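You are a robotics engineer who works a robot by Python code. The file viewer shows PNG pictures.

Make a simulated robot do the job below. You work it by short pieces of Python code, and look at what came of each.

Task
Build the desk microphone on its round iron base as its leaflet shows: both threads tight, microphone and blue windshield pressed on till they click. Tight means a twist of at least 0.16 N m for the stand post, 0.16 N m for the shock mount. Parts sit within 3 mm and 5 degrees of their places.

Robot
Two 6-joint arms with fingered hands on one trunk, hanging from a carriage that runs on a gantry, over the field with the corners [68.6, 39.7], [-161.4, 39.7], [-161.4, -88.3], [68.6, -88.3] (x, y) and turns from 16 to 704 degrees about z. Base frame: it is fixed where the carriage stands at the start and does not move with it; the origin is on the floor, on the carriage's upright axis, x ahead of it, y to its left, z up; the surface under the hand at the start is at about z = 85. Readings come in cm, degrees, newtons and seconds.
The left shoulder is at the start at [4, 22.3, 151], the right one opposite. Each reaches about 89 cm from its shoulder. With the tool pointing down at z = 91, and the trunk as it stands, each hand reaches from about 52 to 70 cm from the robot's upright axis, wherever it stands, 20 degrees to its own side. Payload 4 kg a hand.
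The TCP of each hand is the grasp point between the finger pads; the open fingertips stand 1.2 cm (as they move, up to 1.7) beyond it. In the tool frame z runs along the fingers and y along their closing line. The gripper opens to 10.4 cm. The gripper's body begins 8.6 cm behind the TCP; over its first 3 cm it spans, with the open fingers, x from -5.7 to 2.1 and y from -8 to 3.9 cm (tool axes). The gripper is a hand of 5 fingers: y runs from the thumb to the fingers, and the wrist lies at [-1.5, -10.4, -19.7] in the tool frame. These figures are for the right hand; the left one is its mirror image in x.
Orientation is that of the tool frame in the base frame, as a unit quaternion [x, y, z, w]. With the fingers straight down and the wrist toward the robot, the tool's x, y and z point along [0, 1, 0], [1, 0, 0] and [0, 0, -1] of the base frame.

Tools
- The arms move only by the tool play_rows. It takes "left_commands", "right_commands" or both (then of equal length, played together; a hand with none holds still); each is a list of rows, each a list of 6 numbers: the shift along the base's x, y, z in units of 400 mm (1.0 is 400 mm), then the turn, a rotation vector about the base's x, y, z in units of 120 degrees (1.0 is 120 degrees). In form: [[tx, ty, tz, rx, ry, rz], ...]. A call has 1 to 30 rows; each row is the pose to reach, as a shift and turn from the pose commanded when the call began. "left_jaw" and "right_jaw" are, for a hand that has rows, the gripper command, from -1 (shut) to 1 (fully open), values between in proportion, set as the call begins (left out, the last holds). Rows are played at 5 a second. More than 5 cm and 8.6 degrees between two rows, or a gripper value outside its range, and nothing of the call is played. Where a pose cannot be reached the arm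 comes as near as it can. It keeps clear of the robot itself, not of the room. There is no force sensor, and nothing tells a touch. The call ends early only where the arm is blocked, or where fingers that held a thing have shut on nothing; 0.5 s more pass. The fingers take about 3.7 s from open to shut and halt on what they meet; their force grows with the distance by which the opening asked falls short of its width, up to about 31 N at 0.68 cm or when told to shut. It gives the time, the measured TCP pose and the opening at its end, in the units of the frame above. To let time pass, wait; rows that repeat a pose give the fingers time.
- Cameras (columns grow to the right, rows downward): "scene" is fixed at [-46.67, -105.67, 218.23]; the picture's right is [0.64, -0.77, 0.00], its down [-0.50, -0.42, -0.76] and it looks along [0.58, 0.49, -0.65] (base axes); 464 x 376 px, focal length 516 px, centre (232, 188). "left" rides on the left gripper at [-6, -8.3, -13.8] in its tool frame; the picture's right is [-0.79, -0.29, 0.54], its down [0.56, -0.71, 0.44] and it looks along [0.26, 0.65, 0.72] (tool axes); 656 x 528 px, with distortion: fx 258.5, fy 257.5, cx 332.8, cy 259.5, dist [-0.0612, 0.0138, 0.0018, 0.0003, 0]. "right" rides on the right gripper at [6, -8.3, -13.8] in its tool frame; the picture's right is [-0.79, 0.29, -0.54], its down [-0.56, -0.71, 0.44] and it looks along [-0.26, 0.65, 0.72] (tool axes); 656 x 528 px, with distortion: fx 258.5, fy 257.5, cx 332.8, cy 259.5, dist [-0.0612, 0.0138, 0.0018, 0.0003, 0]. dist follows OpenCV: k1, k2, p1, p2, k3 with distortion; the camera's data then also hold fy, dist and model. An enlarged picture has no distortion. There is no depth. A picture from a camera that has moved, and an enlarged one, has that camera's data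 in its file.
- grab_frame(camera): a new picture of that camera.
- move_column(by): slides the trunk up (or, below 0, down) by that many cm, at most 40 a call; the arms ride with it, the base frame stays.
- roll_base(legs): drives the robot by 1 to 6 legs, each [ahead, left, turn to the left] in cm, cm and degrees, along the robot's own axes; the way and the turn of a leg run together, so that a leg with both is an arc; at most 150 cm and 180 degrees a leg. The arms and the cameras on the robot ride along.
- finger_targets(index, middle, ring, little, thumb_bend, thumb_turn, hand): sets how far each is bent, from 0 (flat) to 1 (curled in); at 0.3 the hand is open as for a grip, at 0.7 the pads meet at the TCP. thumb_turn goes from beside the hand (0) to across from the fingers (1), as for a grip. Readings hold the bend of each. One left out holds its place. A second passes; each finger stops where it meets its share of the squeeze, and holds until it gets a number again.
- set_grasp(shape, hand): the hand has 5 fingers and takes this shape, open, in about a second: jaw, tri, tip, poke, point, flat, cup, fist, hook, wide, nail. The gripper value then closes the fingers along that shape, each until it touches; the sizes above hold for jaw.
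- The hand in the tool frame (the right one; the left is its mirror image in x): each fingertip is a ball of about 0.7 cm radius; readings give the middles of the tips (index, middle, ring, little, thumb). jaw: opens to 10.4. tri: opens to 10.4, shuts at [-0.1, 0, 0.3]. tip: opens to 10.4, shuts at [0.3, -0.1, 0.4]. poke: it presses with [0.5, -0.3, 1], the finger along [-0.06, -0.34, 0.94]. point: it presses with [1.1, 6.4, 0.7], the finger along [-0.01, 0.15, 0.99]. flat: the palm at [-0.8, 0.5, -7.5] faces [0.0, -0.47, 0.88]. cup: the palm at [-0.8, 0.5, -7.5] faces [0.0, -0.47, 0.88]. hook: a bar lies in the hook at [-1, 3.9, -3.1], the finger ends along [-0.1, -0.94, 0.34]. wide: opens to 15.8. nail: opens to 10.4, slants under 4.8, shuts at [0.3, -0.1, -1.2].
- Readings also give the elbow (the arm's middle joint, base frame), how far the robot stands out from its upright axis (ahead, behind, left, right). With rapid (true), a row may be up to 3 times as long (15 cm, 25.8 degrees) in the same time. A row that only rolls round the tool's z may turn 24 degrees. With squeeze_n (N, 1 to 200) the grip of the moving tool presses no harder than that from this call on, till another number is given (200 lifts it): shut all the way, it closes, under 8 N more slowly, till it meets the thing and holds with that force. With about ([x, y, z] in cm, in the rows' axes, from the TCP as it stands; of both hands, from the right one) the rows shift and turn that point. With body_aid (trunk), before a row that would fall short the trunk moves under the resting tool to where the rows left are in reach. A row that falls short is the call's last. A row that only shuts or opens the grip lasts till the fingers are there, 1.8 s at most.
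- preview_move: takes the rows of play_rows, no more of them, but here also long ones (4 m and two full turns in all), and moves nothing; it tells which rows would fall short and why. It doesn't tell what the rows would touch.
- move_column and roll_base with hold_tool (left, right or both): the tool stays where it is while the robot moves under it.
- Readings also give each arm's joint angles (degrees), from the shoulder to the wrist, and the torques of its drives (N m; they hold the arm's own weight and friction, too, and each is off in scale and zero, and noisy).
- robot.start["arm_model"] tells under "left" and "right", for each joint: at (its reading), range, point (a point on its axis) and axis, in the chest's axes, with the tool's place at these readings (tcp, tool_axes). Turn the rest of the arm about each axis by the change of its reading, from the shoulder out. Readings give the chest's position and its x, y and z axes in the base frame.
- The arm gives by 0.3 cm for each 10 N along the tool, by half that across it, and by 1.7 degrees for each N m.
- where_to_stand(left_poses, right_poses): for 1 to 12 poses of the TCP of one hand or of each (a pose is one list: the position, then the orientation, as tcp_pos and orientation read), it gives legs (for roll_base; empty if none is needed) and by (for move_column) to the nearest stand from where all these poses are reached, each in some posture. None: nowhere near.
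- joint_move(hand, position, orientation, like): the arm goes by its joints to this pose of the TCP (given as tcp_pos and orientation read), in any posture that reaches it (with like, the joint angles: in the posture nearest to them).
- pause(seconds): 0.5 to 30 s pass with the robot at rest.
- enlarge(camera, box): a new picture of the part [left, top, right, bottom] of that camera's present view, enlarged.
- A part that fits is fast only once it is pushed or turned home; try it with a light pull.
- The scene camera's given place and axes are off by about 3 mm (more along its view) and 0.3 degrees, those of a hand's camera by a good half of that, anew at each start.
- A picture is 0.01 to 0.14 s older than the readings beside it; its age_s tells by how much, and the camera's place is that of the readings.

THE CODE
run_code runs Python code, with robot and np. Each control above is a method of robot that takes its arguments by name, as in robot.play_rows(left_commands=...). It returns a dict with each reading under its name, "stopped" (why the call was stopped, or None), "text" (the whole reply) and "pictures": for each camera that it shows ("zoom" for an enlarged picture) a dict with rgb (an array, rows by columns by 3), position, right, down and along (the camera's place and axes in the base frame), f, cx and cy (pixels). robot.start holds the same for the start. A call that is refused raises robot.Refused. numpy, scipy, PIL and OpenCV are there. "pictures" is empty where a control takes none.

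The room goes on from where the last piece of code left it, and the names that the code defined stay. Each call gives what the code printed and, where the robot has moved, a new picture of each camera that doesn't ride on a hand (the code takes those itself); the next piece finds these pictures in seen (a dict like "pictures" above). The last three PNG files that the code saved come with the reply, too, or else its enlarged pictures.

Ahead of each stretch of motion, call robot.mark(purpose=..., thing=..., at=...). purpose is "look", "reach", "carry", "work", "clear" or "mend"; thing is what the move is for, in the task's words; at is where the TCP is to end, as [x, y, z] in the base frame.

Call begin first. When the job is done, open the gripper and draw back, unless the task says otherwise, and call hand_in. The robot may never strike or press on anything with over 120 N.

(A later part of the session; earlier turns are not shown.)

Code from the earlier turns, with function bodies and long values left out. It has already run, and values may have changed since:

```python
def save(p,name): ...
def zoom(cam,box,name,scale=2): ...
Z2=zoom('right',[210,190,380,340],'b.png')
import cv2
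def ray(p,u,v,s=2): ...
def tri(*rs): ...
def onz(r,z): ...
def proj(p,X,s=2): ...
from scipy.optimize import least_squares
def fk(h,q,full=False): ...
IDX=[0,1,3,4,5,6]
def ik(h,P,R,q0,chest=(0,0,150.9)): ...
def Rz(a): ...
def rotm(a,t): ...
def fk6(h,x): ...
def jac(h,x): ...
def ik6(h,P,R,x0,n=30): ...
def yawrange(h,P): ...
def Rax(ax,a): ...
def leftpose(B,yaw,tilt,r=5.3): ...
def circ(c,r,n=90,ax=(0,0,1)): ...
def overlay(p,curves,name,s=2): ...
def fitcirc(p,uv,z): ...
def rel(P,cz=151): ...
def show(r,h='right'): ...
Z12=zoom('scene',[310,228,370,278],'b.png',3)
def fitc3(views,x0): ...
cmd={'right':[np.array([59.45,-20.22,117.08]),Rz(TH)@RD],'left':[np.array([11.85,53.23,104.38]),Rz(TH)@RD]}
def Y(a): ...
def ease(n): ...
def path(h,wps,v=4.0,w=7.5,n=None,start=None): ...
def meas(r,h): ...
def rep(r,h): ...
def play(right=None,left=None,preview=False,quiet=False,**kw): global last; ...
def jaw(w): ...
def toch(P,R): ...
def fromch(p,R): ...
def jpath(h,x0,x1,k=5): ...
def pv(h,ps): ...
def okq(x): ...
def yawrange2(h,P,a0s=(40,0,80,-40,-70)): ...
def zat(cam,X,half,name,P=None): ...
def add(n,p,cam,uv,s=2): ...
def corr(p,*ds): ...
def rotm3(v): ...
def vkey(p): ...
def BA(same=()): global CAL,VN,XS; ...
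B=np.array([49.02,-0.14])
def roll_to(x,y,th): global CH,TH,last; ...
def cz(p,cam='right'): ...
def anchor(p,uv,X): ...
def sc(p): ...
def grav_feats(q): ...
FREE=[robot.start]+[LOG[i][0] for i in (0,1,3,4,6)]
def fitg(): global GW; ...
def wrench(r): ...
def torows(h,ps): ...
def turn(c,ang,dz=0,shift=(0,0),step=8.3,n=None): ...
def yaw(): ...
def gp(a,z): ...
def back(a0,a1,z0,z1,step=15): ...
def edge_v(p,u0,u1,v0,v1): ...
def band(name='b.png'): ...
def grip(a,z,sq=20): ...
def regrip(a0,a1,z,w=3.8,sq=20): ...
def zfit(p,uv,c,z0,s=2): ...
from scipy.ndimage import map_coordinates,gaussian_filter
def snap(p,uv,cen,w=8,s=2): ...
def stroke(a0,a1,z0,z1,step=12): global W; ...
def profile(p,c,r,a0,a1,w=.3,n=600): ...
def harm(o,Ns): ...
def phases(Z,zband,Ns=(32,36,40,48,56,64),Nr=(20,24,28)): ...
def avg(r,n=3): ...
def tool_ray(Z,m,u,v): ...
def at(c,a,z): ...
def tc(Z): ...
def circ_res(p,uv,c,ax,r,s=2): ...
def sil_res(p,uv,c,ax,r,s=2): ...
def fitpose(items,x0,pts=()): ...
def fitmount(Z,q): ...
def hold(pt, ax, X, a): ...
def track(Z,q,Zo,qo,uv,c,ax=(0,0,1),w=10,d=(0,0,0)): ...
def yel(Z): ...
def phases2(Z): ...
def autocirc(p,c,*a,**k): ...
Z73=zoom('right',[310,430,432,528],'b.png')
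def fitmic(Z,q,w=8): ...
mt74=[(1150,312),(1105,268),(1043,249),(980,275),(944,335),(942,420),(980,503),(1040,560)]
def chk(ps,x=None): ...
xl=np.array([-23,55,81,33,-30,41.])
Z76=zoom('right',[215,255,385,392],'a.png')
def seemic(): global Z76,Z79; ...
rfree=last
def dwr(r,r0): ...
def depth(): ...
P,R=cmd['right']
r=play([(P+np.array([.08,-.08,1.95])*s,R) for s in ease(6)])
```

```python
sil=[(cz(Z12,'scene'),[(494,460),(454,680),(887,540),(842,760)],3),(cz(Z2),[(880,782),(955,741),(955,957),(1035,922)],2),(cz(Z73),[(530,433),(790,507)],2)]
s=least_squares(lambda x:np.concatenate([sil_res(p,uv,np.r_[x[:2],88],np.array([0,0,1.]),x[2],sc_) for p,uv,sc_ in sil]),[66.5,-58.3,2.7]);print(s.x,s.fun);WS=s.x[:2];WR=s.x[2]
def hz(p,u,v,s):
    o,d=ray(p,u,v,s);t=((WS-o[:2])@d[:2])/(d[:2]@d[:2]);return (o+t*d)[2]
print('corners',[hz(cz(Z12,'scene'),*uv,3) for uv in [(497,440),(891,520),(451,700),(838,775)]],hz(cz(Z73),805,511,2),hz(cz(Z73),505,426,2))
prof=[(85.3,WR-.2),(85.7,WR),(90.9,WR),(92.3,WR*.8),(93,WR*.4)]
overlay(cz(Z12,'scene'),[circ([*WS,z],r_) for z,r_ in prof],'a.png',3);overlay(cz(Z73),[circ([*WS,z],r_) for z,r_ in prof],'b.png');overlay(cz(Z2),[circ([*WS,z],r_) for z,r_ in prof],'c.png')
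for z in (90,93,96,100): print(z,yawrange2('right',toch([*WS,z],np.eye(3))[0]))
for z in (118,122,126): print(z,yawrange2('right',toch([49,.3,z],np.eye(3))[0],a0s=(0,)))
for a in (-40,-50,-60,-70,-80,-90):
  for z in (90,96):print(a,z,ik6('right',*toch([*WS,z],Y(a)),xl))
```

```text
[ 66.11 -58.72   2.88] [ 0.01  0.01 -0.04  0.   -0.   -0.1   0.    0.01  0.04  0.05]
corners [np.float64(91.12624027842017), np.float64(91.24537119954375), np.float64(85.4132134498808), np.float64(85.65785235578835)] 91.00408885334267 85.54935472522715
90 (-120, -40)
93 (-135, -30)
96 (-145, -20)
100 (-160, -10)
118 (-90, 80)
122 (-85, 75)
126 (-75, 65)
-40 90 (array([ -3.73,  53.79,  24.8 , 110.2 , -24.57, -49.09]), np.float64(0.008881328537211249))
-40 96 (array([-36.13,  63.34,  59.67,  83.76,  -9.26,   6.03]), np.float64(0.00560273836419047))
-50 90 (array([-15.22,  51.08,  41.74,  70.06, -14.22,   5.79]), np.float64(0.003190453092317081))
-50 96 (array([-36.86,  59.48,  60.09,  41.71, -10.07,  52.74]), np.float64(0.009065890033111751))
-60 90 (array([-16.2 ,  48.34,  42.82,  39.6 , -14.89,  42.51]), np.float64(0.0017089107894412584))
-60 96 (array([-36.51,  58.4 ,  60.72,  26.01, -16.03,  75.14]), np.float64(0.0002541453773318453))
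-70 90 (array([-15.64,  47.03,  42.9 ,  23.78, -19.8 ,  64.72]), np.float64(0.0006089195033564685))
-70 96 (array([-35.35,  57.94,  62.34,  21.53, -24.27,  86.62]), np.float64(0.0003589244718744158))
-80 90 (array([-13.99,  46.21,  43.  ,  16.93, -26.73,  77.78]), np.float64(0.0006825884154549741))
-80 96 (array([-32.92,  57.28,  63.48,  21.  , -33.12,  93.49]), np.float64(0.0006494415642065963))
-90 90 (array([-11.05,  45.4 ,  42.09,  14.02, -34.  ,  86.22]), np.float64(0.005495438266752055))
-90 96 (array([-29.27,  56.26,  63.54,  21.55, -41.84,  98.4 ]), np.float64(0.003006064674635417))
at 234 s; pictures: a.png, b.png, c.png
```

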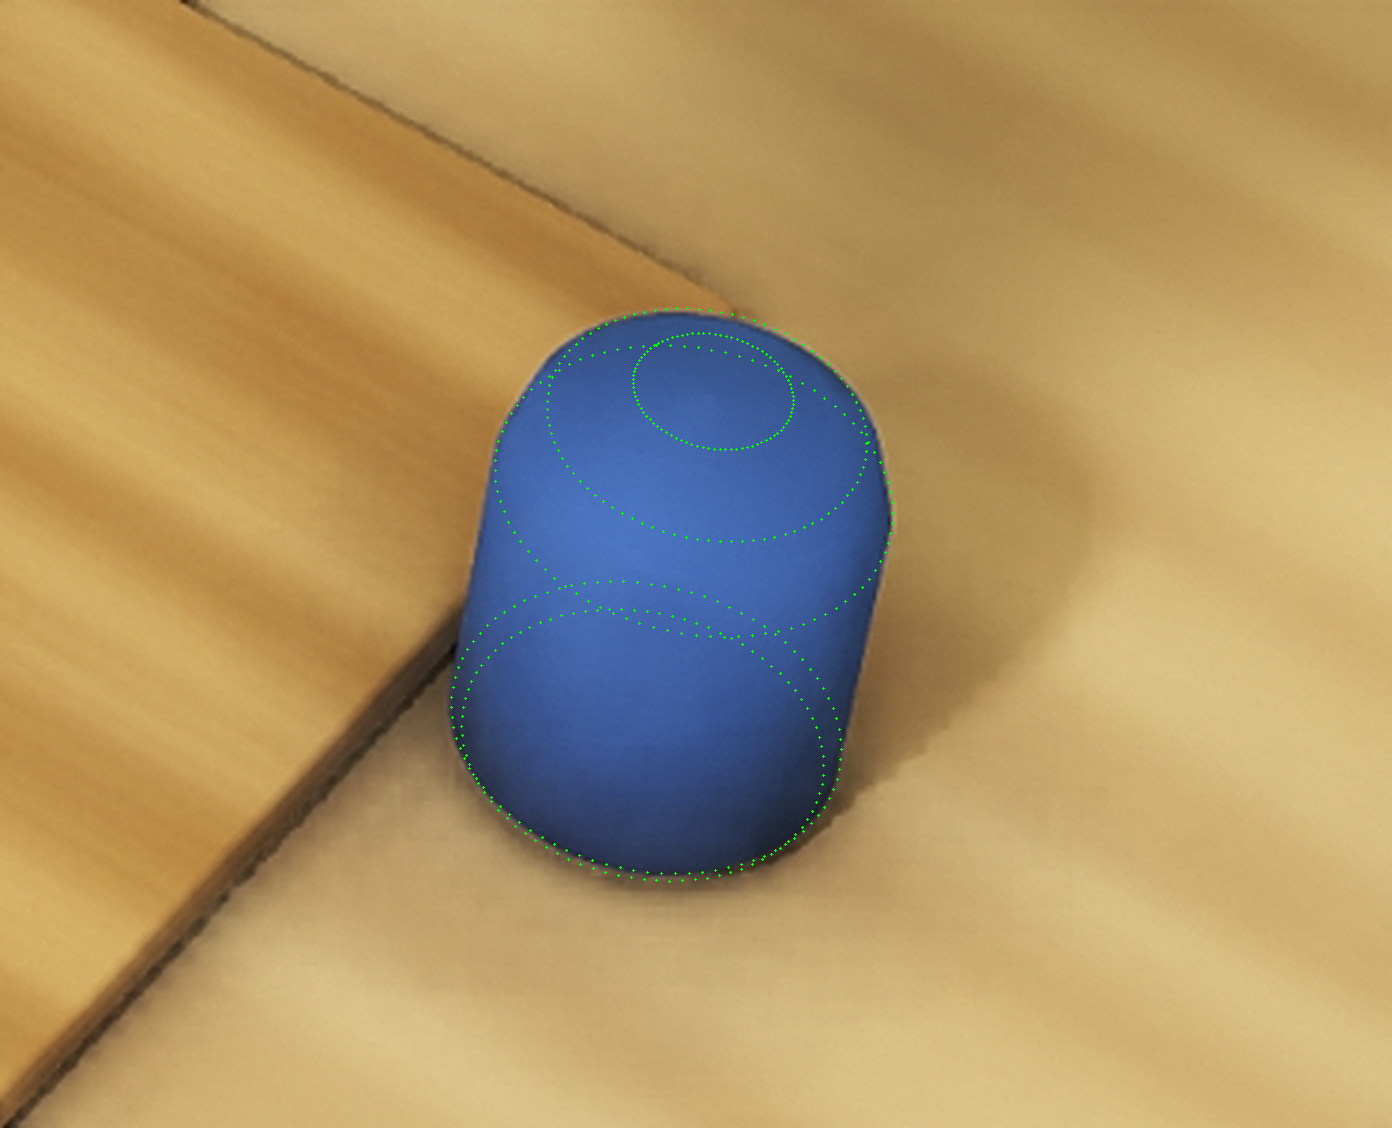

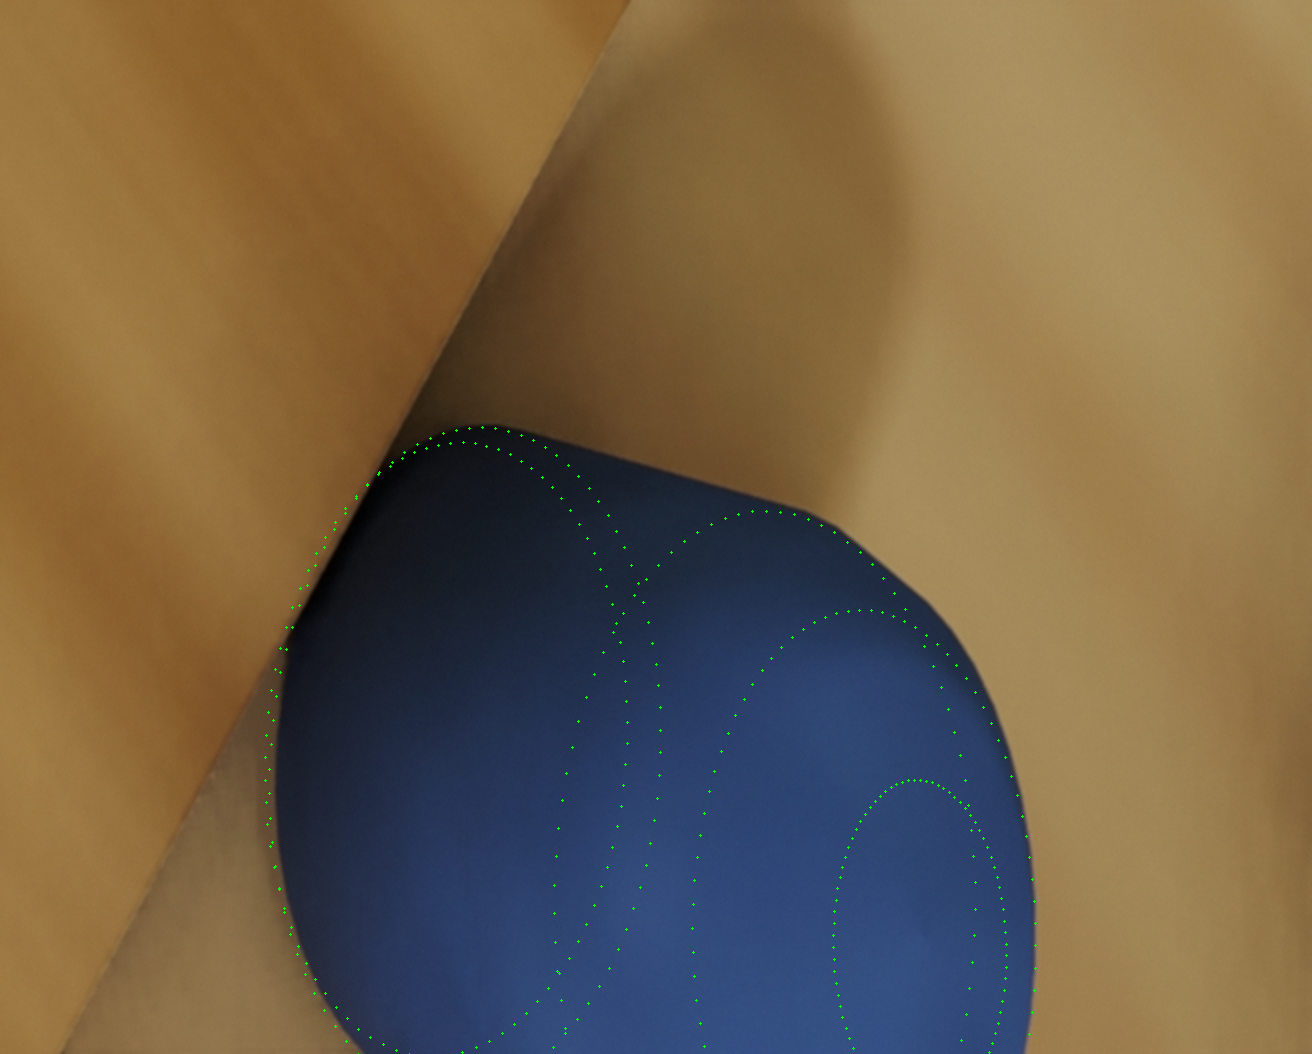

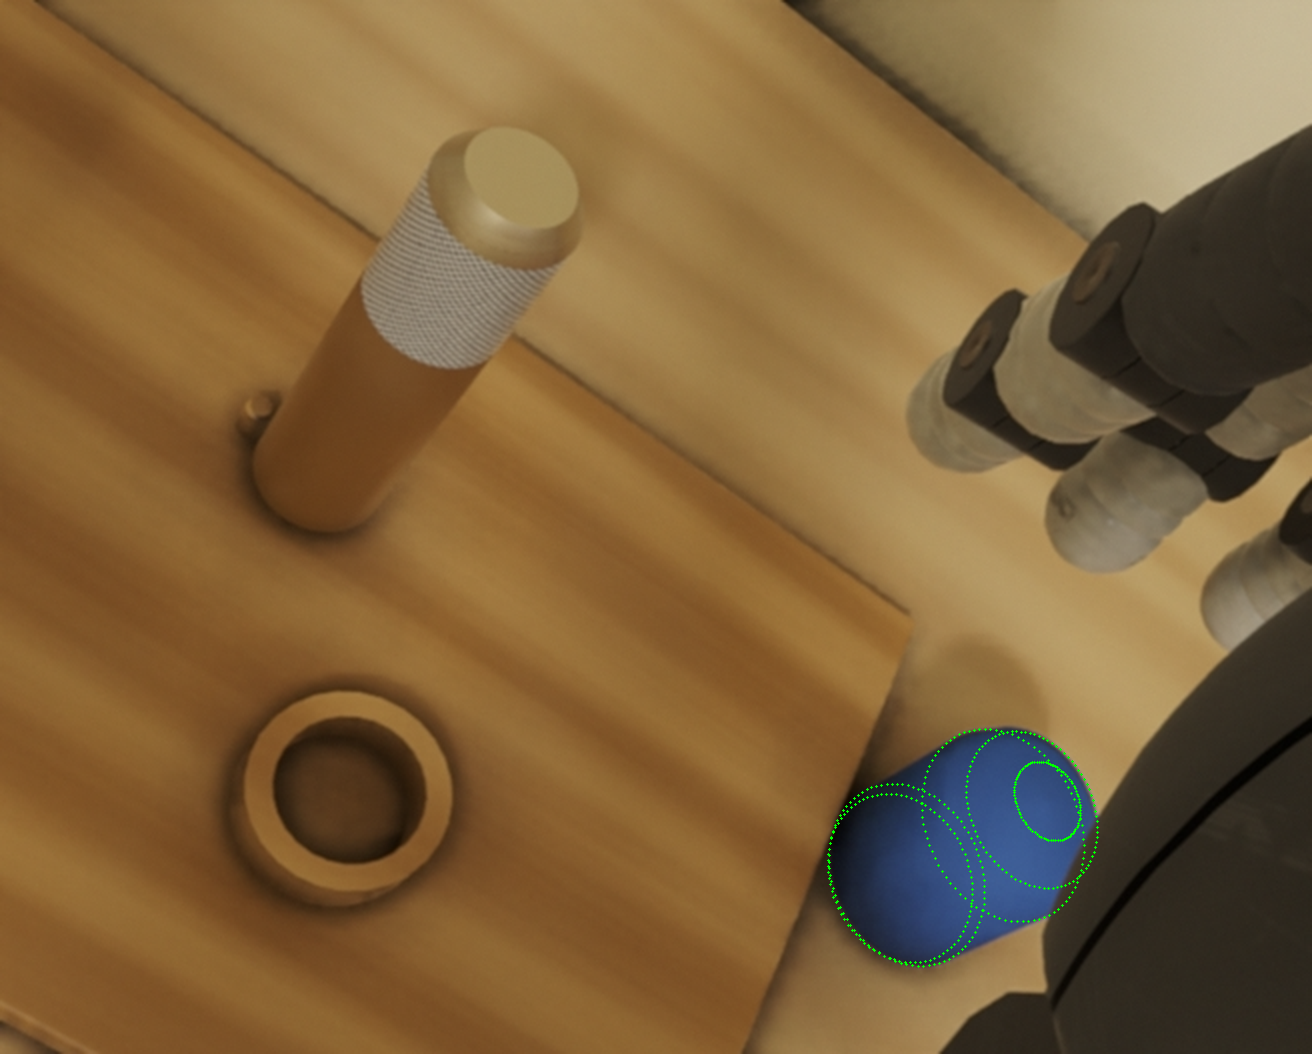

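```python
P,R=cmd['right'];Pr=P+[0,0,-.45]
OFF=np.array([-0.2,0.05,0]);E=np.array([.25,-.08])
way=[(Pr+[0,0,3.5],R),(Pr+[.2,-.8,5.8],Y(-32)),(np.array([52,-9,121.5]),Y(-37)),(np.array([55,-19,111.5]),Y(-45)),(np.array([59,-33,102]),Y(-55)),(np.array([63,-48,97]),Y(-65)),at(WS-E,-70,95.8)]
ps=path('right',way,v=4,w=8,start=(Pr,R));chk(ps);t=pv('right',ps+[at(WS-E,-70,89.7)]);print(len(ps),t)
if t.startswith('every'):
    robot.mark(purpose='clear',thing='microphone',at=[49.0,-0.2,122.2])
    r=play([(P+[0,0,-.3],R)]+[(Pr,R)]*3,right_jaw=jaw(8.5))
    Z80=zoom('right',[215,255,385,392],'x.jpg')
    robot.mark(purpose='reach',thing='blue windshield',at=[66.1,-58.7,89.6])
    r=play(ps);FREE.append(r)
    Z81=zat('right',[*WS,89],80,'a.png');m81=meas(r,'right');Z82=zat('scene',[*B,104],55,'b.png');R4=robot.grab_frame(camera='right')['pictures']['right'];save(R4,'c.png')
```

```text
[ 48.51   0.78 118.18] [ 23.  -4. 104. -21. -94.  22.] 0.0
[ 48.56   0.61 121.25] [ 26.  -4. 106. -22. -99.  21.] 0.0
[ 49.53  -2.36 122.31] [  24.    0.  110.  -20. -102.   24.] 0.0
[ 50.9   -5.95 121.96] [  21.    7.  114.  -14. -104.   28.] 0.0
[ 52.18  -9.55 121.35] [  17.   15.  118.   -7. -104.   33.] 0.0
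[ 53.12 -12.55 119.18] [  10.   22.  119.   -2. -101.   40.] 0.0
[ 53.82 -14.94 116.22] [  4.  27. 118.   1. -95.  46.] 0.0
[ 54.5  -17.28 113.22] [ -2.  30. 116.   2. -89.  52.] 0.0
[ 55.31 -20.04 110.65] [ -7.  35. 115.   4. -83.  58.] 0.0
[ 56.16 -22.99 108.3 ] [-13.  40. 112.   6. -77.  65.] 0.0
[ 57.04 -26.03 106.07] [-18.  44. 109.   7. -71.  70.] 0.0
[ 57.93 -29.18 104.02] [-23.  47. 106.   7. -66.  76.] 0.0
[ 58.86 -32.48 102.24] [-27.  51. 102.   8. -60.  81.] 0.0
[ 59.79 -35.91 100.72] [-31.  53.  98.   8. -54.  86.] 0.0
[ 60.72 -39.41  99.35] [-34.  55.  93.   9. -49.  90.] 0.01
[ 61.66 -42.97  98.18] [-36.  57.  89.   9. -44.  93.] 0.01
[ 62.62 -46.6   97.26] [-37.  58.  83.  10. -39.  95.] 0.01
[ 63.62 -50.28  96.63] [-38.  58.  78.  12. -34.  96.] 0.01
[ 64.64 -53.98  96.13] [-38.  58.  71.  14. -30.  94.] 0.0
[ 65.46 -56.95  95.87] [-36.  58.  66.  18. -26.  90.] 0.01
[ 65.87 -58.43  95.8 ] [-35.  58.  63.  21. -25.  87.] 0.0
21 every row is in reach
right t 235.6 stop None pos [ 48.85   0.59 116.6 ] err [ 0.34 -0.19 -0.03] rot err [-0.04 -0.1  -0.31] w 5.06 
   q [21.9, -3.6, 0.0, 101.9, -21.3, -91.6, 23.8] tau [14.4, 0.57, -0.24, 7.17, -0.92, 0.62, 0.02] chest [-8.64, -25.23, 151.11]
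right t 240.4 stop None pos [ 66.21 -58.62  95.77] err [ 0.34 -0.19 -0.03] rot err [ 0.46 -0.23 -0.05] w 8.59 
   q [-34.5, 57.4, 0.0, 62.0, 21.4, -24.3, 86.2] tau [-0.77, 17.64, -0.52, 0.65, -0.66, 0.08, 0.01] chest [-8.63, -25.23, 151.11]
at 240 s; pictures: scene, a.png, b.png, c.png
```

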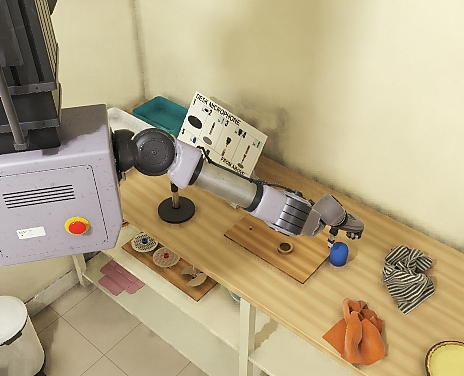

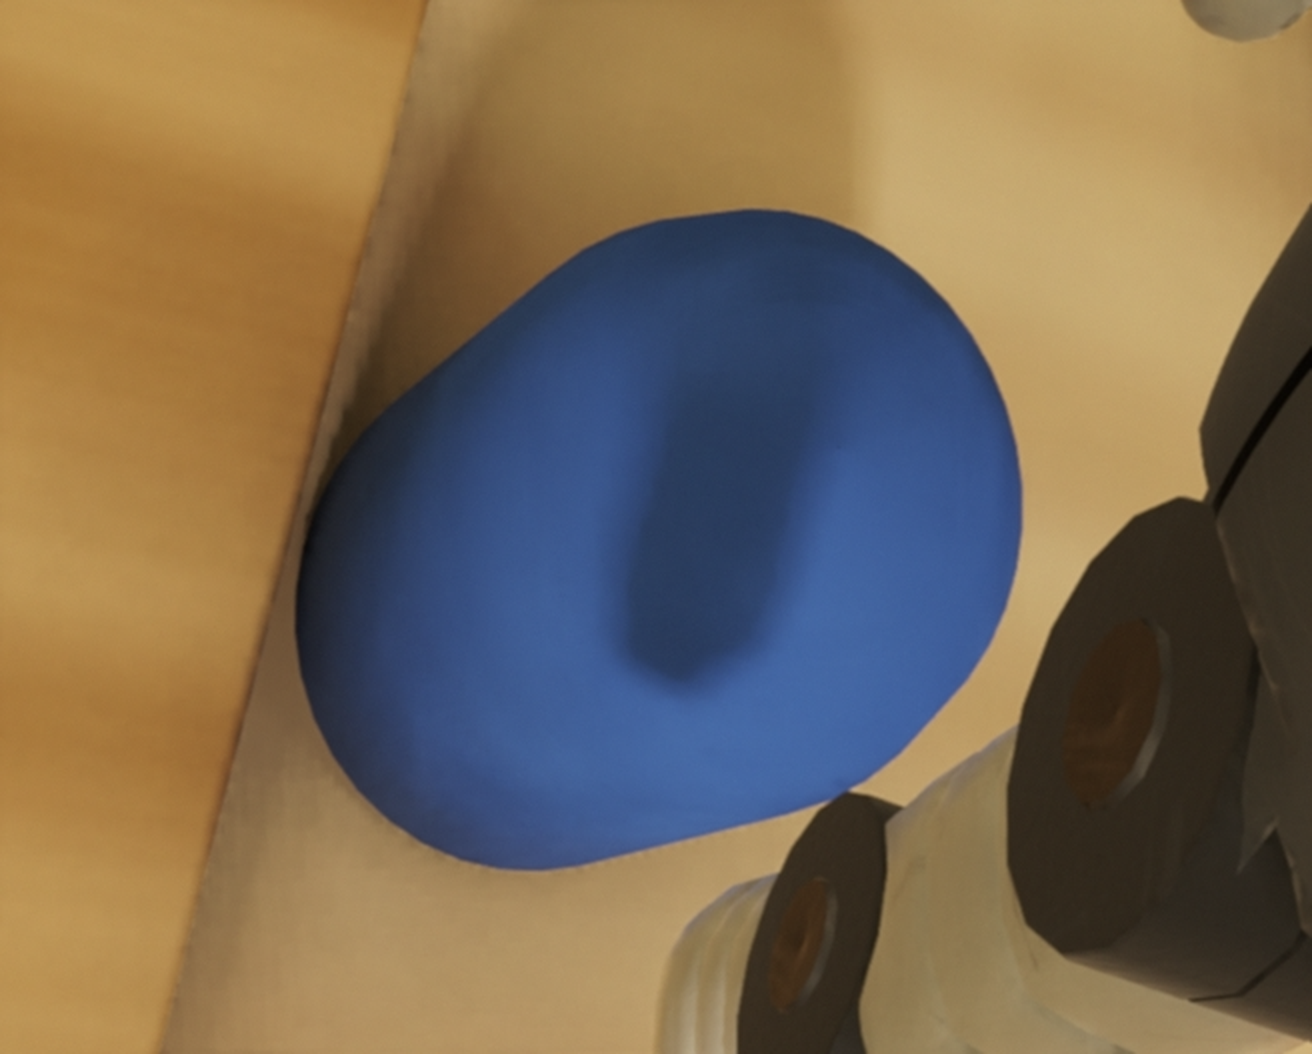

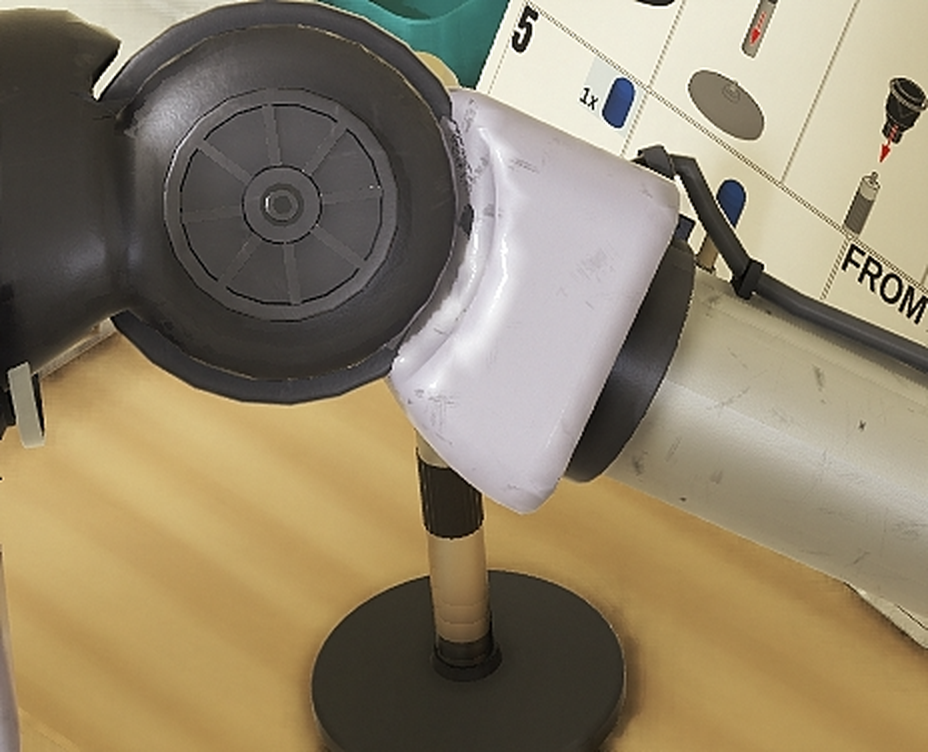

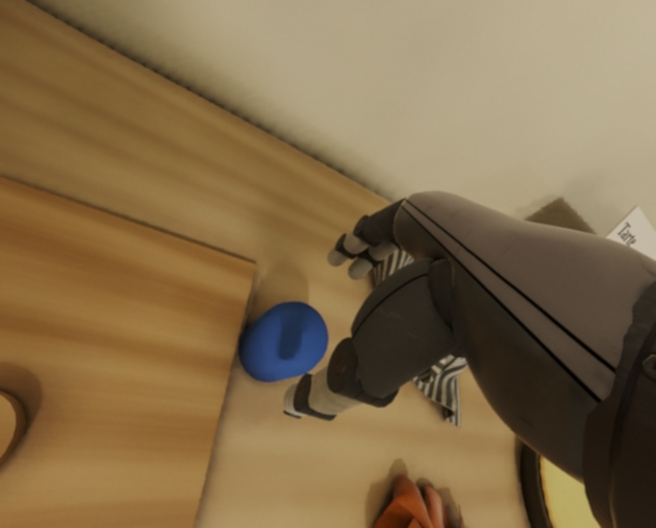

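```python
from scipy.spatial import ConvexHull
def bluecont(Z,keep=lambda u,v:u>-1,s=2):
    a=gaussian_filter(np.asarray(Z['rgb'],float),(.7,.7,0));g=a[...,2]-a[...,0];m=(g>3).astype(np.uint8)
    n,l,st,_=cv2.connectedComponentsWithStats(m);m=(l==1+st[1:,4].argmax()).astype(np.uint8)
    c=max(cv2.findContours(m,cv2.RETR_EXTERNAL,cv2.CHAIN_APPROX_NONE)[0],key=len)[:,0].astype(float);cen=(c.mean(0)+.5)*s;c=c[::6]
    c=c[(c.min(1)>6)&(c[:,0]<m.shape[1]-7)&(c[:,1]<m.shape[0]-7)];c=(c+.5)*s;c=c[keep(c[:,0],c[:,1])]
    return snap(Z,c,cen,2.5*s,s)
def hull_res(p,uv,c,ax,prof,s=2):
    P=np.vstack([proj(p,circ(c+h*ax,r_,97,ax)[:-1],s) for h,r_ in prof]);e=ConvexHull(P).equations
    return (uv@e[:,:2].T+e[:,2]).max(1)/s/p['f']*((c-p['position'])@p['along'])
V=[(cz(Z81),bluecont(Z81,lambda u,v:~((u>810)&(u<880)&(v>760))),2,1),(cz(Z73),bluecont(Z73,lambda u,v:~((u<520)&(v<660))),2,.7),(cz(Z2),bluecont(Z2,lambda u,v:~((u>1035)&(v>815))&(u>850)),2,.5),(cz(Z12,'scene'),bluecont(Z12,s=3),3,.4)]
def mkprof(x): return [(x[0],x[1]),(x[2],x[1]),(x[3],x[4]),(7.5,1.0)]
def f(x):
    e=[]
    for i,(p,uv,s,w) in enumerate(V):
        d=x[7+3*i:10+3*i];e+=list(w*hull_res(p,uv,np.r_[x[5:7],85.35]+d,np.array([0,0,1.]),mkprof(x),s)/.015);e+=list(d/.1)
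    return e
s=least_squares(f,np.r_[.35,2.87,5.6,7,2.3,WS,np.zeros(12)],loss='soft_l1');print(s.x,np.std(s.fun));PROF=mkprof(s.x);WS=s.x[5:7]
def fitws(q,uv,c0,tilt=True):
    def f(x):
        ax=np.r_[x[3:5],1];ax/=np.linalg.norm(ax);return np.r_[hull_res(q,uv,x[:3],ax,PROF)/.01,x[3:5]*(0 if tilt else 1e4)]
    s=least_squares(f,np.r_[c0,0,0],loss='soft_l1');ax=np.r_[s.x[3:5],1];ax/=np.linalg.norm(ax)
    print('  ws bottom',s.x[:3],'tilt',np.degrees(s.x[3:5]),'rms %.3f'%(np.std(s.fun)*.01),'sd',np.sqrt(np.diag(np.linalg.inv(s.jac.T@s.jac)))*[1,1,1,57,57]);return s.x[:3],ax
fitws(cz(Z81),V[0][1],[*WS,85.35],False);c,ax=fitws(tc(Z81),V[0][1],[0,0,-10.4]);print(c+4*ax)
```

```text
[  0.35   2.9    5.44   6.56   2.6   66.19 -58.73   0.07   0.07   0.07  -0.02  -0.02   0.06   0.03  -0.09  -0.13  -0.08   0.03  -0.02] 0.562629760581198
  ws bottom [ 66.26 -58.65  85.42] tilt [0. 0.] rms 0.010 sd [0.   0.   0.   0.01 0.01]
  ws bottom [ -0.11   0.11 -10.52] tilt [0.44 0.07] rms 0.009 sd [0.   0.   0.01 0.05 0.05]
[-0.07  0.12 -6.52]
at 240 s; pictures: none, as the robot has not moved
```

```python
P,R=cmd['right'];tp=P+R@[.18,-.17,0];tp[2]=89.7
r=play(path('right',[(tp,R)],v=2),right_jaw=jaw(7.2));FREE.append(r)
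Z83=zoom('right',[235,240,425,393],'a.png')
kp=lambda u,v:(v<640)&(u<900)|(u<380)
c,ax=fitws(tc(Z83),bluecont(Z83,kp),[0,0,-4.3]);print(c+4*ax)
```

```text
right t 241.8 stop None pos [ 65.99 -58.4   89.54] err [ 0.23 -0.19 -0.16] rot err [ 0.3  -0.21 -0.31] w 7.41 
   q [-15.0, 46.3, 0.0, 42.3, 22.5, -19.4, 65.5] tau [0.64, 18.27, 0.03, 1.47, -0.74, 0.31, 0.05] chest [-8.65, -25.23, 151.11]
  ws bottom [-0.66  0.5  -5.96] tilt [  3.55 -44.73] rms 0.317 sd [ 0.11  0.52  0.35  1.93 15.2 ]
[-0.47 -1.96 -2.81]
at 242 s; pictures: scene, a.png
```

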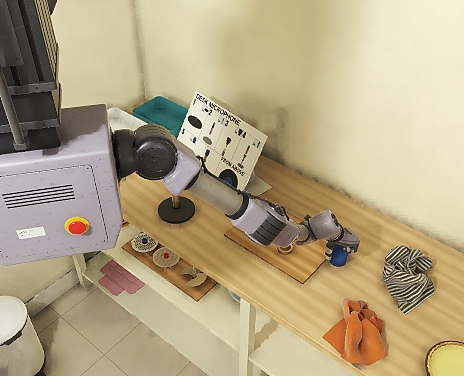

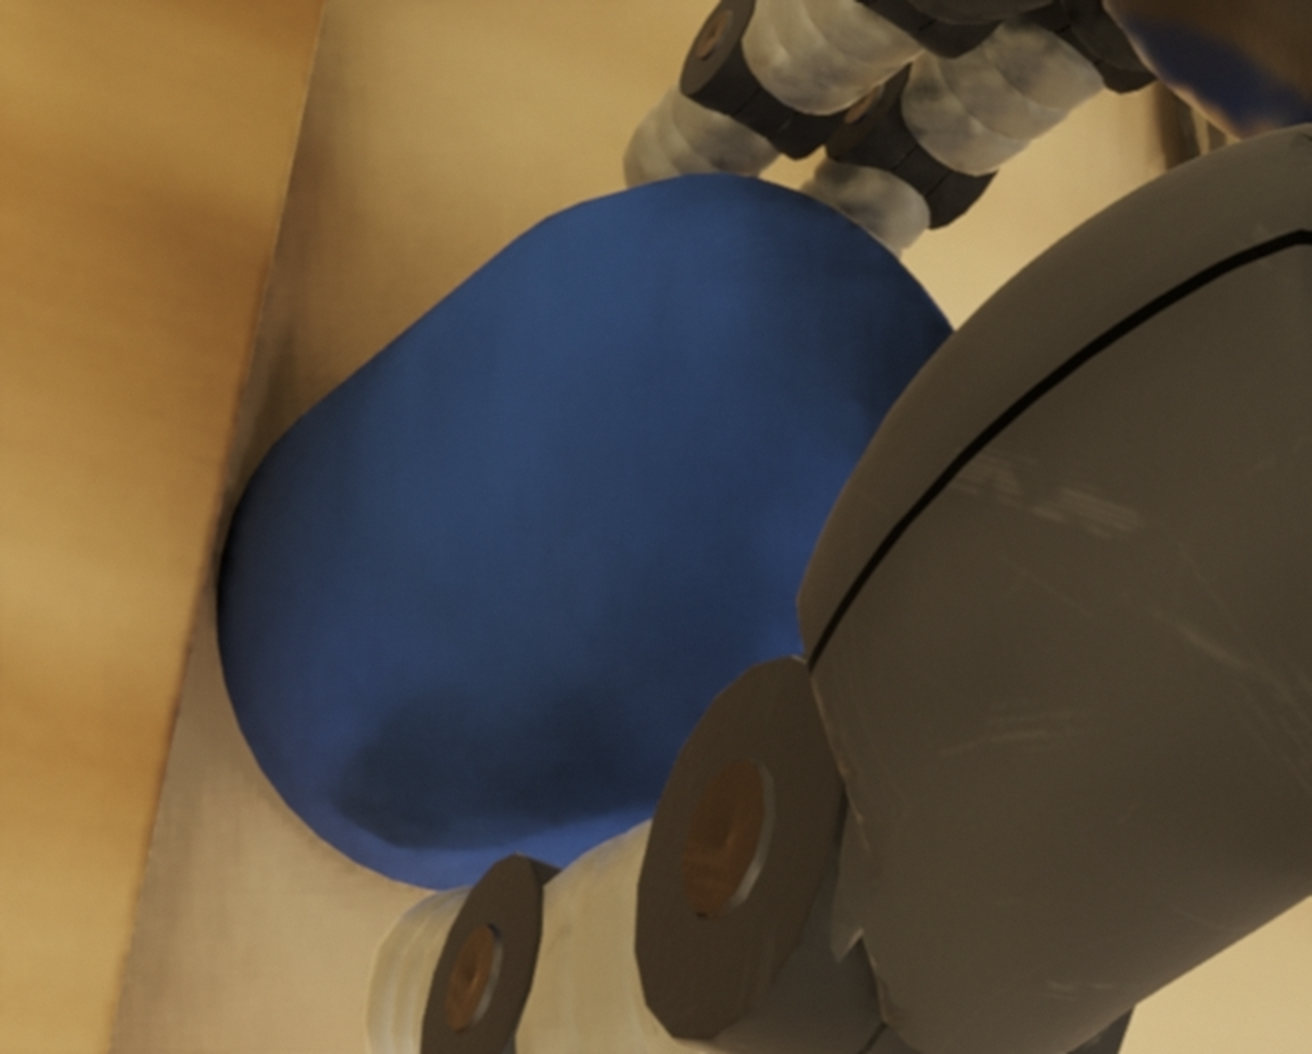

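```python
kp=lambda u,v:(v<305)|(u<410)
c,ax=fitws(tc(Z83),bluecont(Z83,kp),[0,0,-4.3]);print(c+4*ax);cw0,axw0=c,ax
fitws(cz(Z83),bluecont(Z83,kp),[*WS,85.4])
if np.linalg.norm((c+4*ax)[:2]-[-.27,-.03])<.3:
    r=play([tuple(cmd['right'])]*4,right_jaw=-1,squeeze_n=20);print(r['right_fingertips'])
    Z84=zoom('right',[235,240,425,393],'a.png');c,ax=fitws(tc(Z84),bluecont(Z84,kp),[0,0,-4.3]);print(c+4*ax)
    Z85=zoom('scene',[310,228,370,278],'b.png')
```

```text
ws bottom [-0.12 -0.2  -4.21] tilt [0.55 0.26] rms 0.029 sd [0.   0.   0.02 0.11 0.23]
[-0.09 -0.19 -0.21]
  ws bottom [ 66.14 -58.59  85.45] tilt [-0.21  0.37] rms 0.029 sd [0.   0.   0.02 0.19 0.17]
right t 244.1 stop None pos [ 66.01 -58.41  89.56] err [ 0.25 -0.2  -0.14] rot err [ 0.3  -0.21 -0.31] w 4.64 
   q [-15.0, 46.3, 0.0, 42.3, 22.4, -19.4, 65.6] tau [1.11, 18.31, -0.06, 1.84, -0.64, 0.33, -0.02] chest [-8.64, -25.23, 151.11]
[[0.86, 2.68, 0.51], [-1.02, 2.67, 0.41], [-2.67, -0.7, -6.27], [-4.26, -0.94, -6.7], [-0.09, -3.67, 0.32]]
  ws bottom [-0.09  0.39 -4.17] tilt [-0.54  0.09] rms 0.081 sd [0.   0.   0.03 0.15 0.26]
[-0.13  0.4  -0.17]
at 244 s; pictures: scene, a.png, b.png
```

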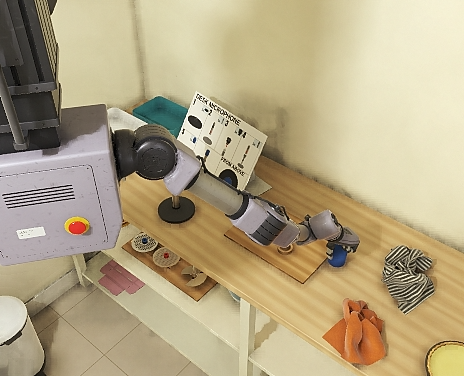

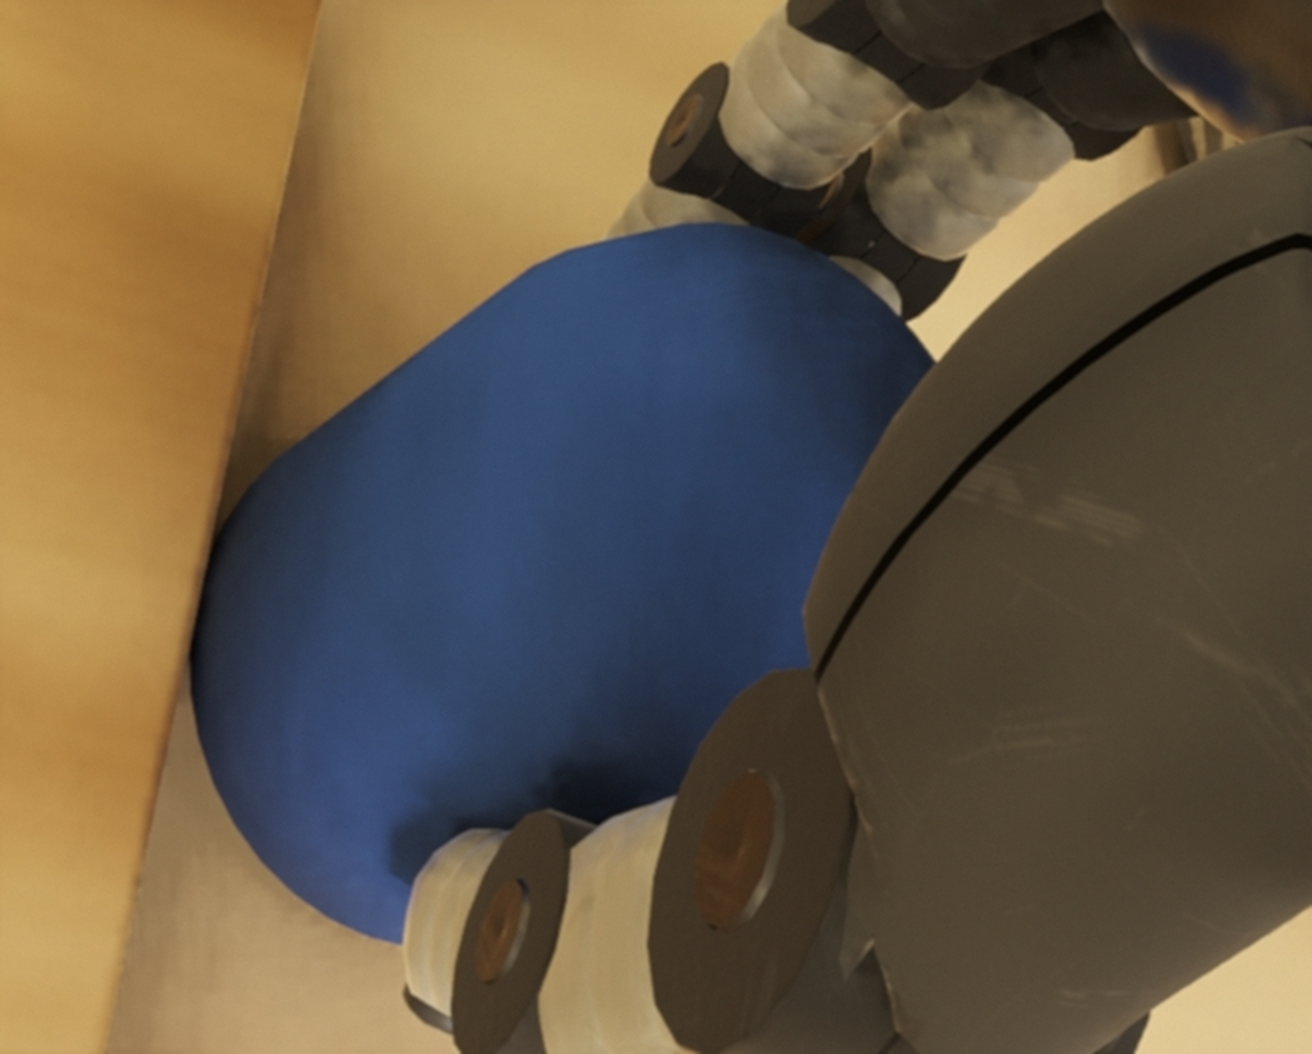

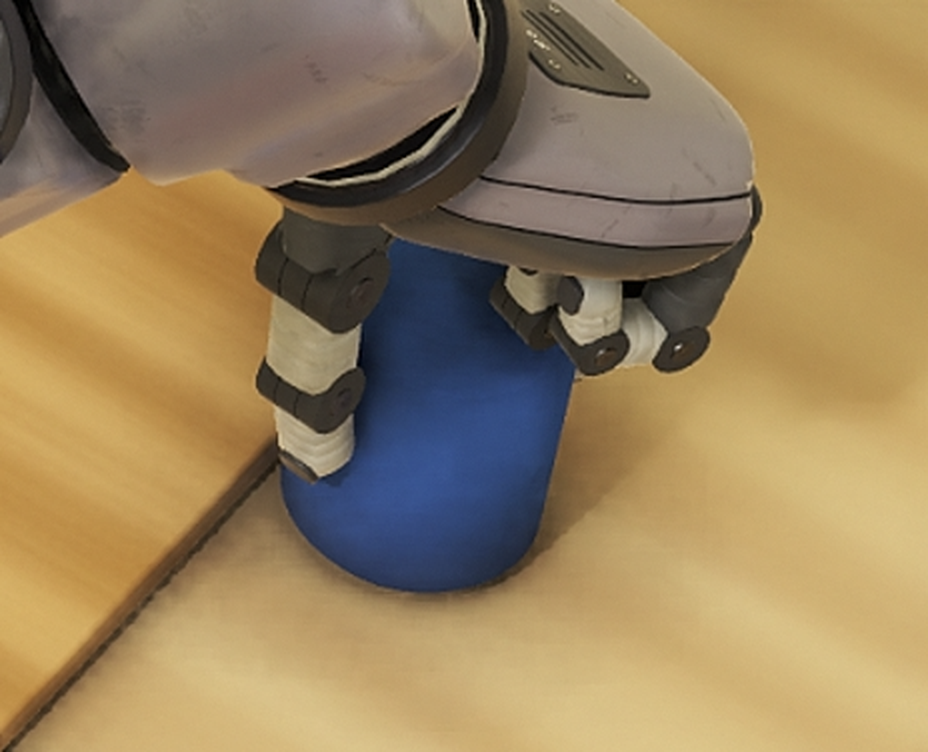

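```python
kp=lambda u,v:(v<335)|((u<385)&((v<520)|(v>680)))
cw,axw=fitws(tc(Z84),bluecont(Z84,kp),[0,0,-4.3])
AX=np.array([49.03,0.35]);E=np.array([.28,-.1]);P,R=cmd['right']
tgt=hold(cw,axw,[*(AX-E),122.0],-35)
way=[(P+[0,0,2],R),(P+[-.2,.5,5],R),(np.array([63,-48,98]),Y(-65)),(np.array([59,-33,103]),Y(-55)),(np.array([55,-19.5,113]),Y(-46)),(np.array([52,-9,124.8]),Y(-39)),tgt]
ps=path('right',way,v=3.8,w=8);chk(ps);t=pv('right',ps+[(tgt[0]-[0,0,9],tgt[1])]);print(len(ps),t)
if t.startswith('every'):
    robot.mark(purpose='carry',thing='blue windshield',at=[49.4,0.5,118.0])
    r=play(ps);FREE.append(r);fitg()
    Z86=zoom('right',[235,240,425,393],'a.png');Z87=zoom('right',[190,300,330,412],'b.png');Z88=zat('scene',[*B,117],35,'c.png')
```

```text
ws bottom [-0.08  0.39 -4.23] tilt [-0.94 -0.54] rms 0.006 sd [0.   0.   0.02 0.12 0.22]
[ 65.76 -58.21  91.19] [-21.  49.  50.  21. -22.  72.] 0.0
[ 65.63 -57.9   94.15] [-31.  54.  60.  20. -25.  83.] 0.0
[ 64.85 -55.17  96.25] [-38.  59.  70.  15. -28.  94.] 0.0
[ 63.94 -51.65  97.09] [-41.  60.  77.  12. -32.  98.] 0.01
[ 63.04 -48.14  97.95] [-41.  61.  83.  11. -37. 100.] 0.01
[ 62.13 -44.69  99.04] [-41.  61.  89.  10. -42.  99.] 0.01
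[ 61.22 -41.23 100.06] [-39.  60.  93.  10. -47.  97.] 0.01
[ 60.31 -37.77 101.13] [-35.  58.  98.  10. -52.  92.] 0.01
[ 59.39 -34.39 102.38] [-31.  55. 102.   9. -57.  87.] 0.01
[ 58.47 -31.14 103.96] [-27.  52. 106.   9. -63.  81.] 0.01
[ 57.57 -28.08 105.9 ] [-22.  49. 109.   9. -69.  76.] 0.01
[ 56.7  -25.19 108.07] [-17.  45. 113.   8. -75.  71.] 0.01
[ 55.86 -22.4  110.4 ] [-12.  41. 115.   7. -81.  65.] 0.0
[ 55.05 -19.69 112.83] [ -6.  36. 117.   5. -87.  59.] 0.0
[ 54.36 -17.26 115.56] [  0.  32. 119.   4. -94.  53.] 0.0
[ 53.77 -15.18 118.6 ] [   6.   28.  120.    2. -100.   47.] 0.0
[ 53.17 -13.05 121.6 ] [  13.   23.  121.   -1. -106.   41.] 0.0
[ 52.42 -10.44 124.13] [  19.   17.  119.   -6. -109.   35.] 0.0
[ 51.42  -7.07 125.3 ] [  25.    9.  116.  -14. -110.   28.] 0.0
[ 50.35  -3.56 125.94] [  29.    2.  112.  -21. -108.   24.] 0.0
[ 49.48  -0.72 126.2 ] [  31.   -3.  108.  -25. -106.   22.] 0.0
[ 49.04   0.7  126.23] [  32.   -5.  106.  -27. -104.   21.] 0.0
22 every row is in reach
right t 249.0 stop None pos [ 49.42   0.6  126.19] err [ 0.38 -0.1  -0.04] rot err [-0.13  0.01 -0.24] w 4.52 
   q [32.2, -4.9, 0.0, 105.1, -27.1, -104.0, 21.8] tau [14.86, 0.58, -0.31, 6.93, -0.71, 0.63, 0.13] chest [-8.64, -25.23, 151.11]
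at 249 s; pictures: scene, a.png, b.png, c.png
```

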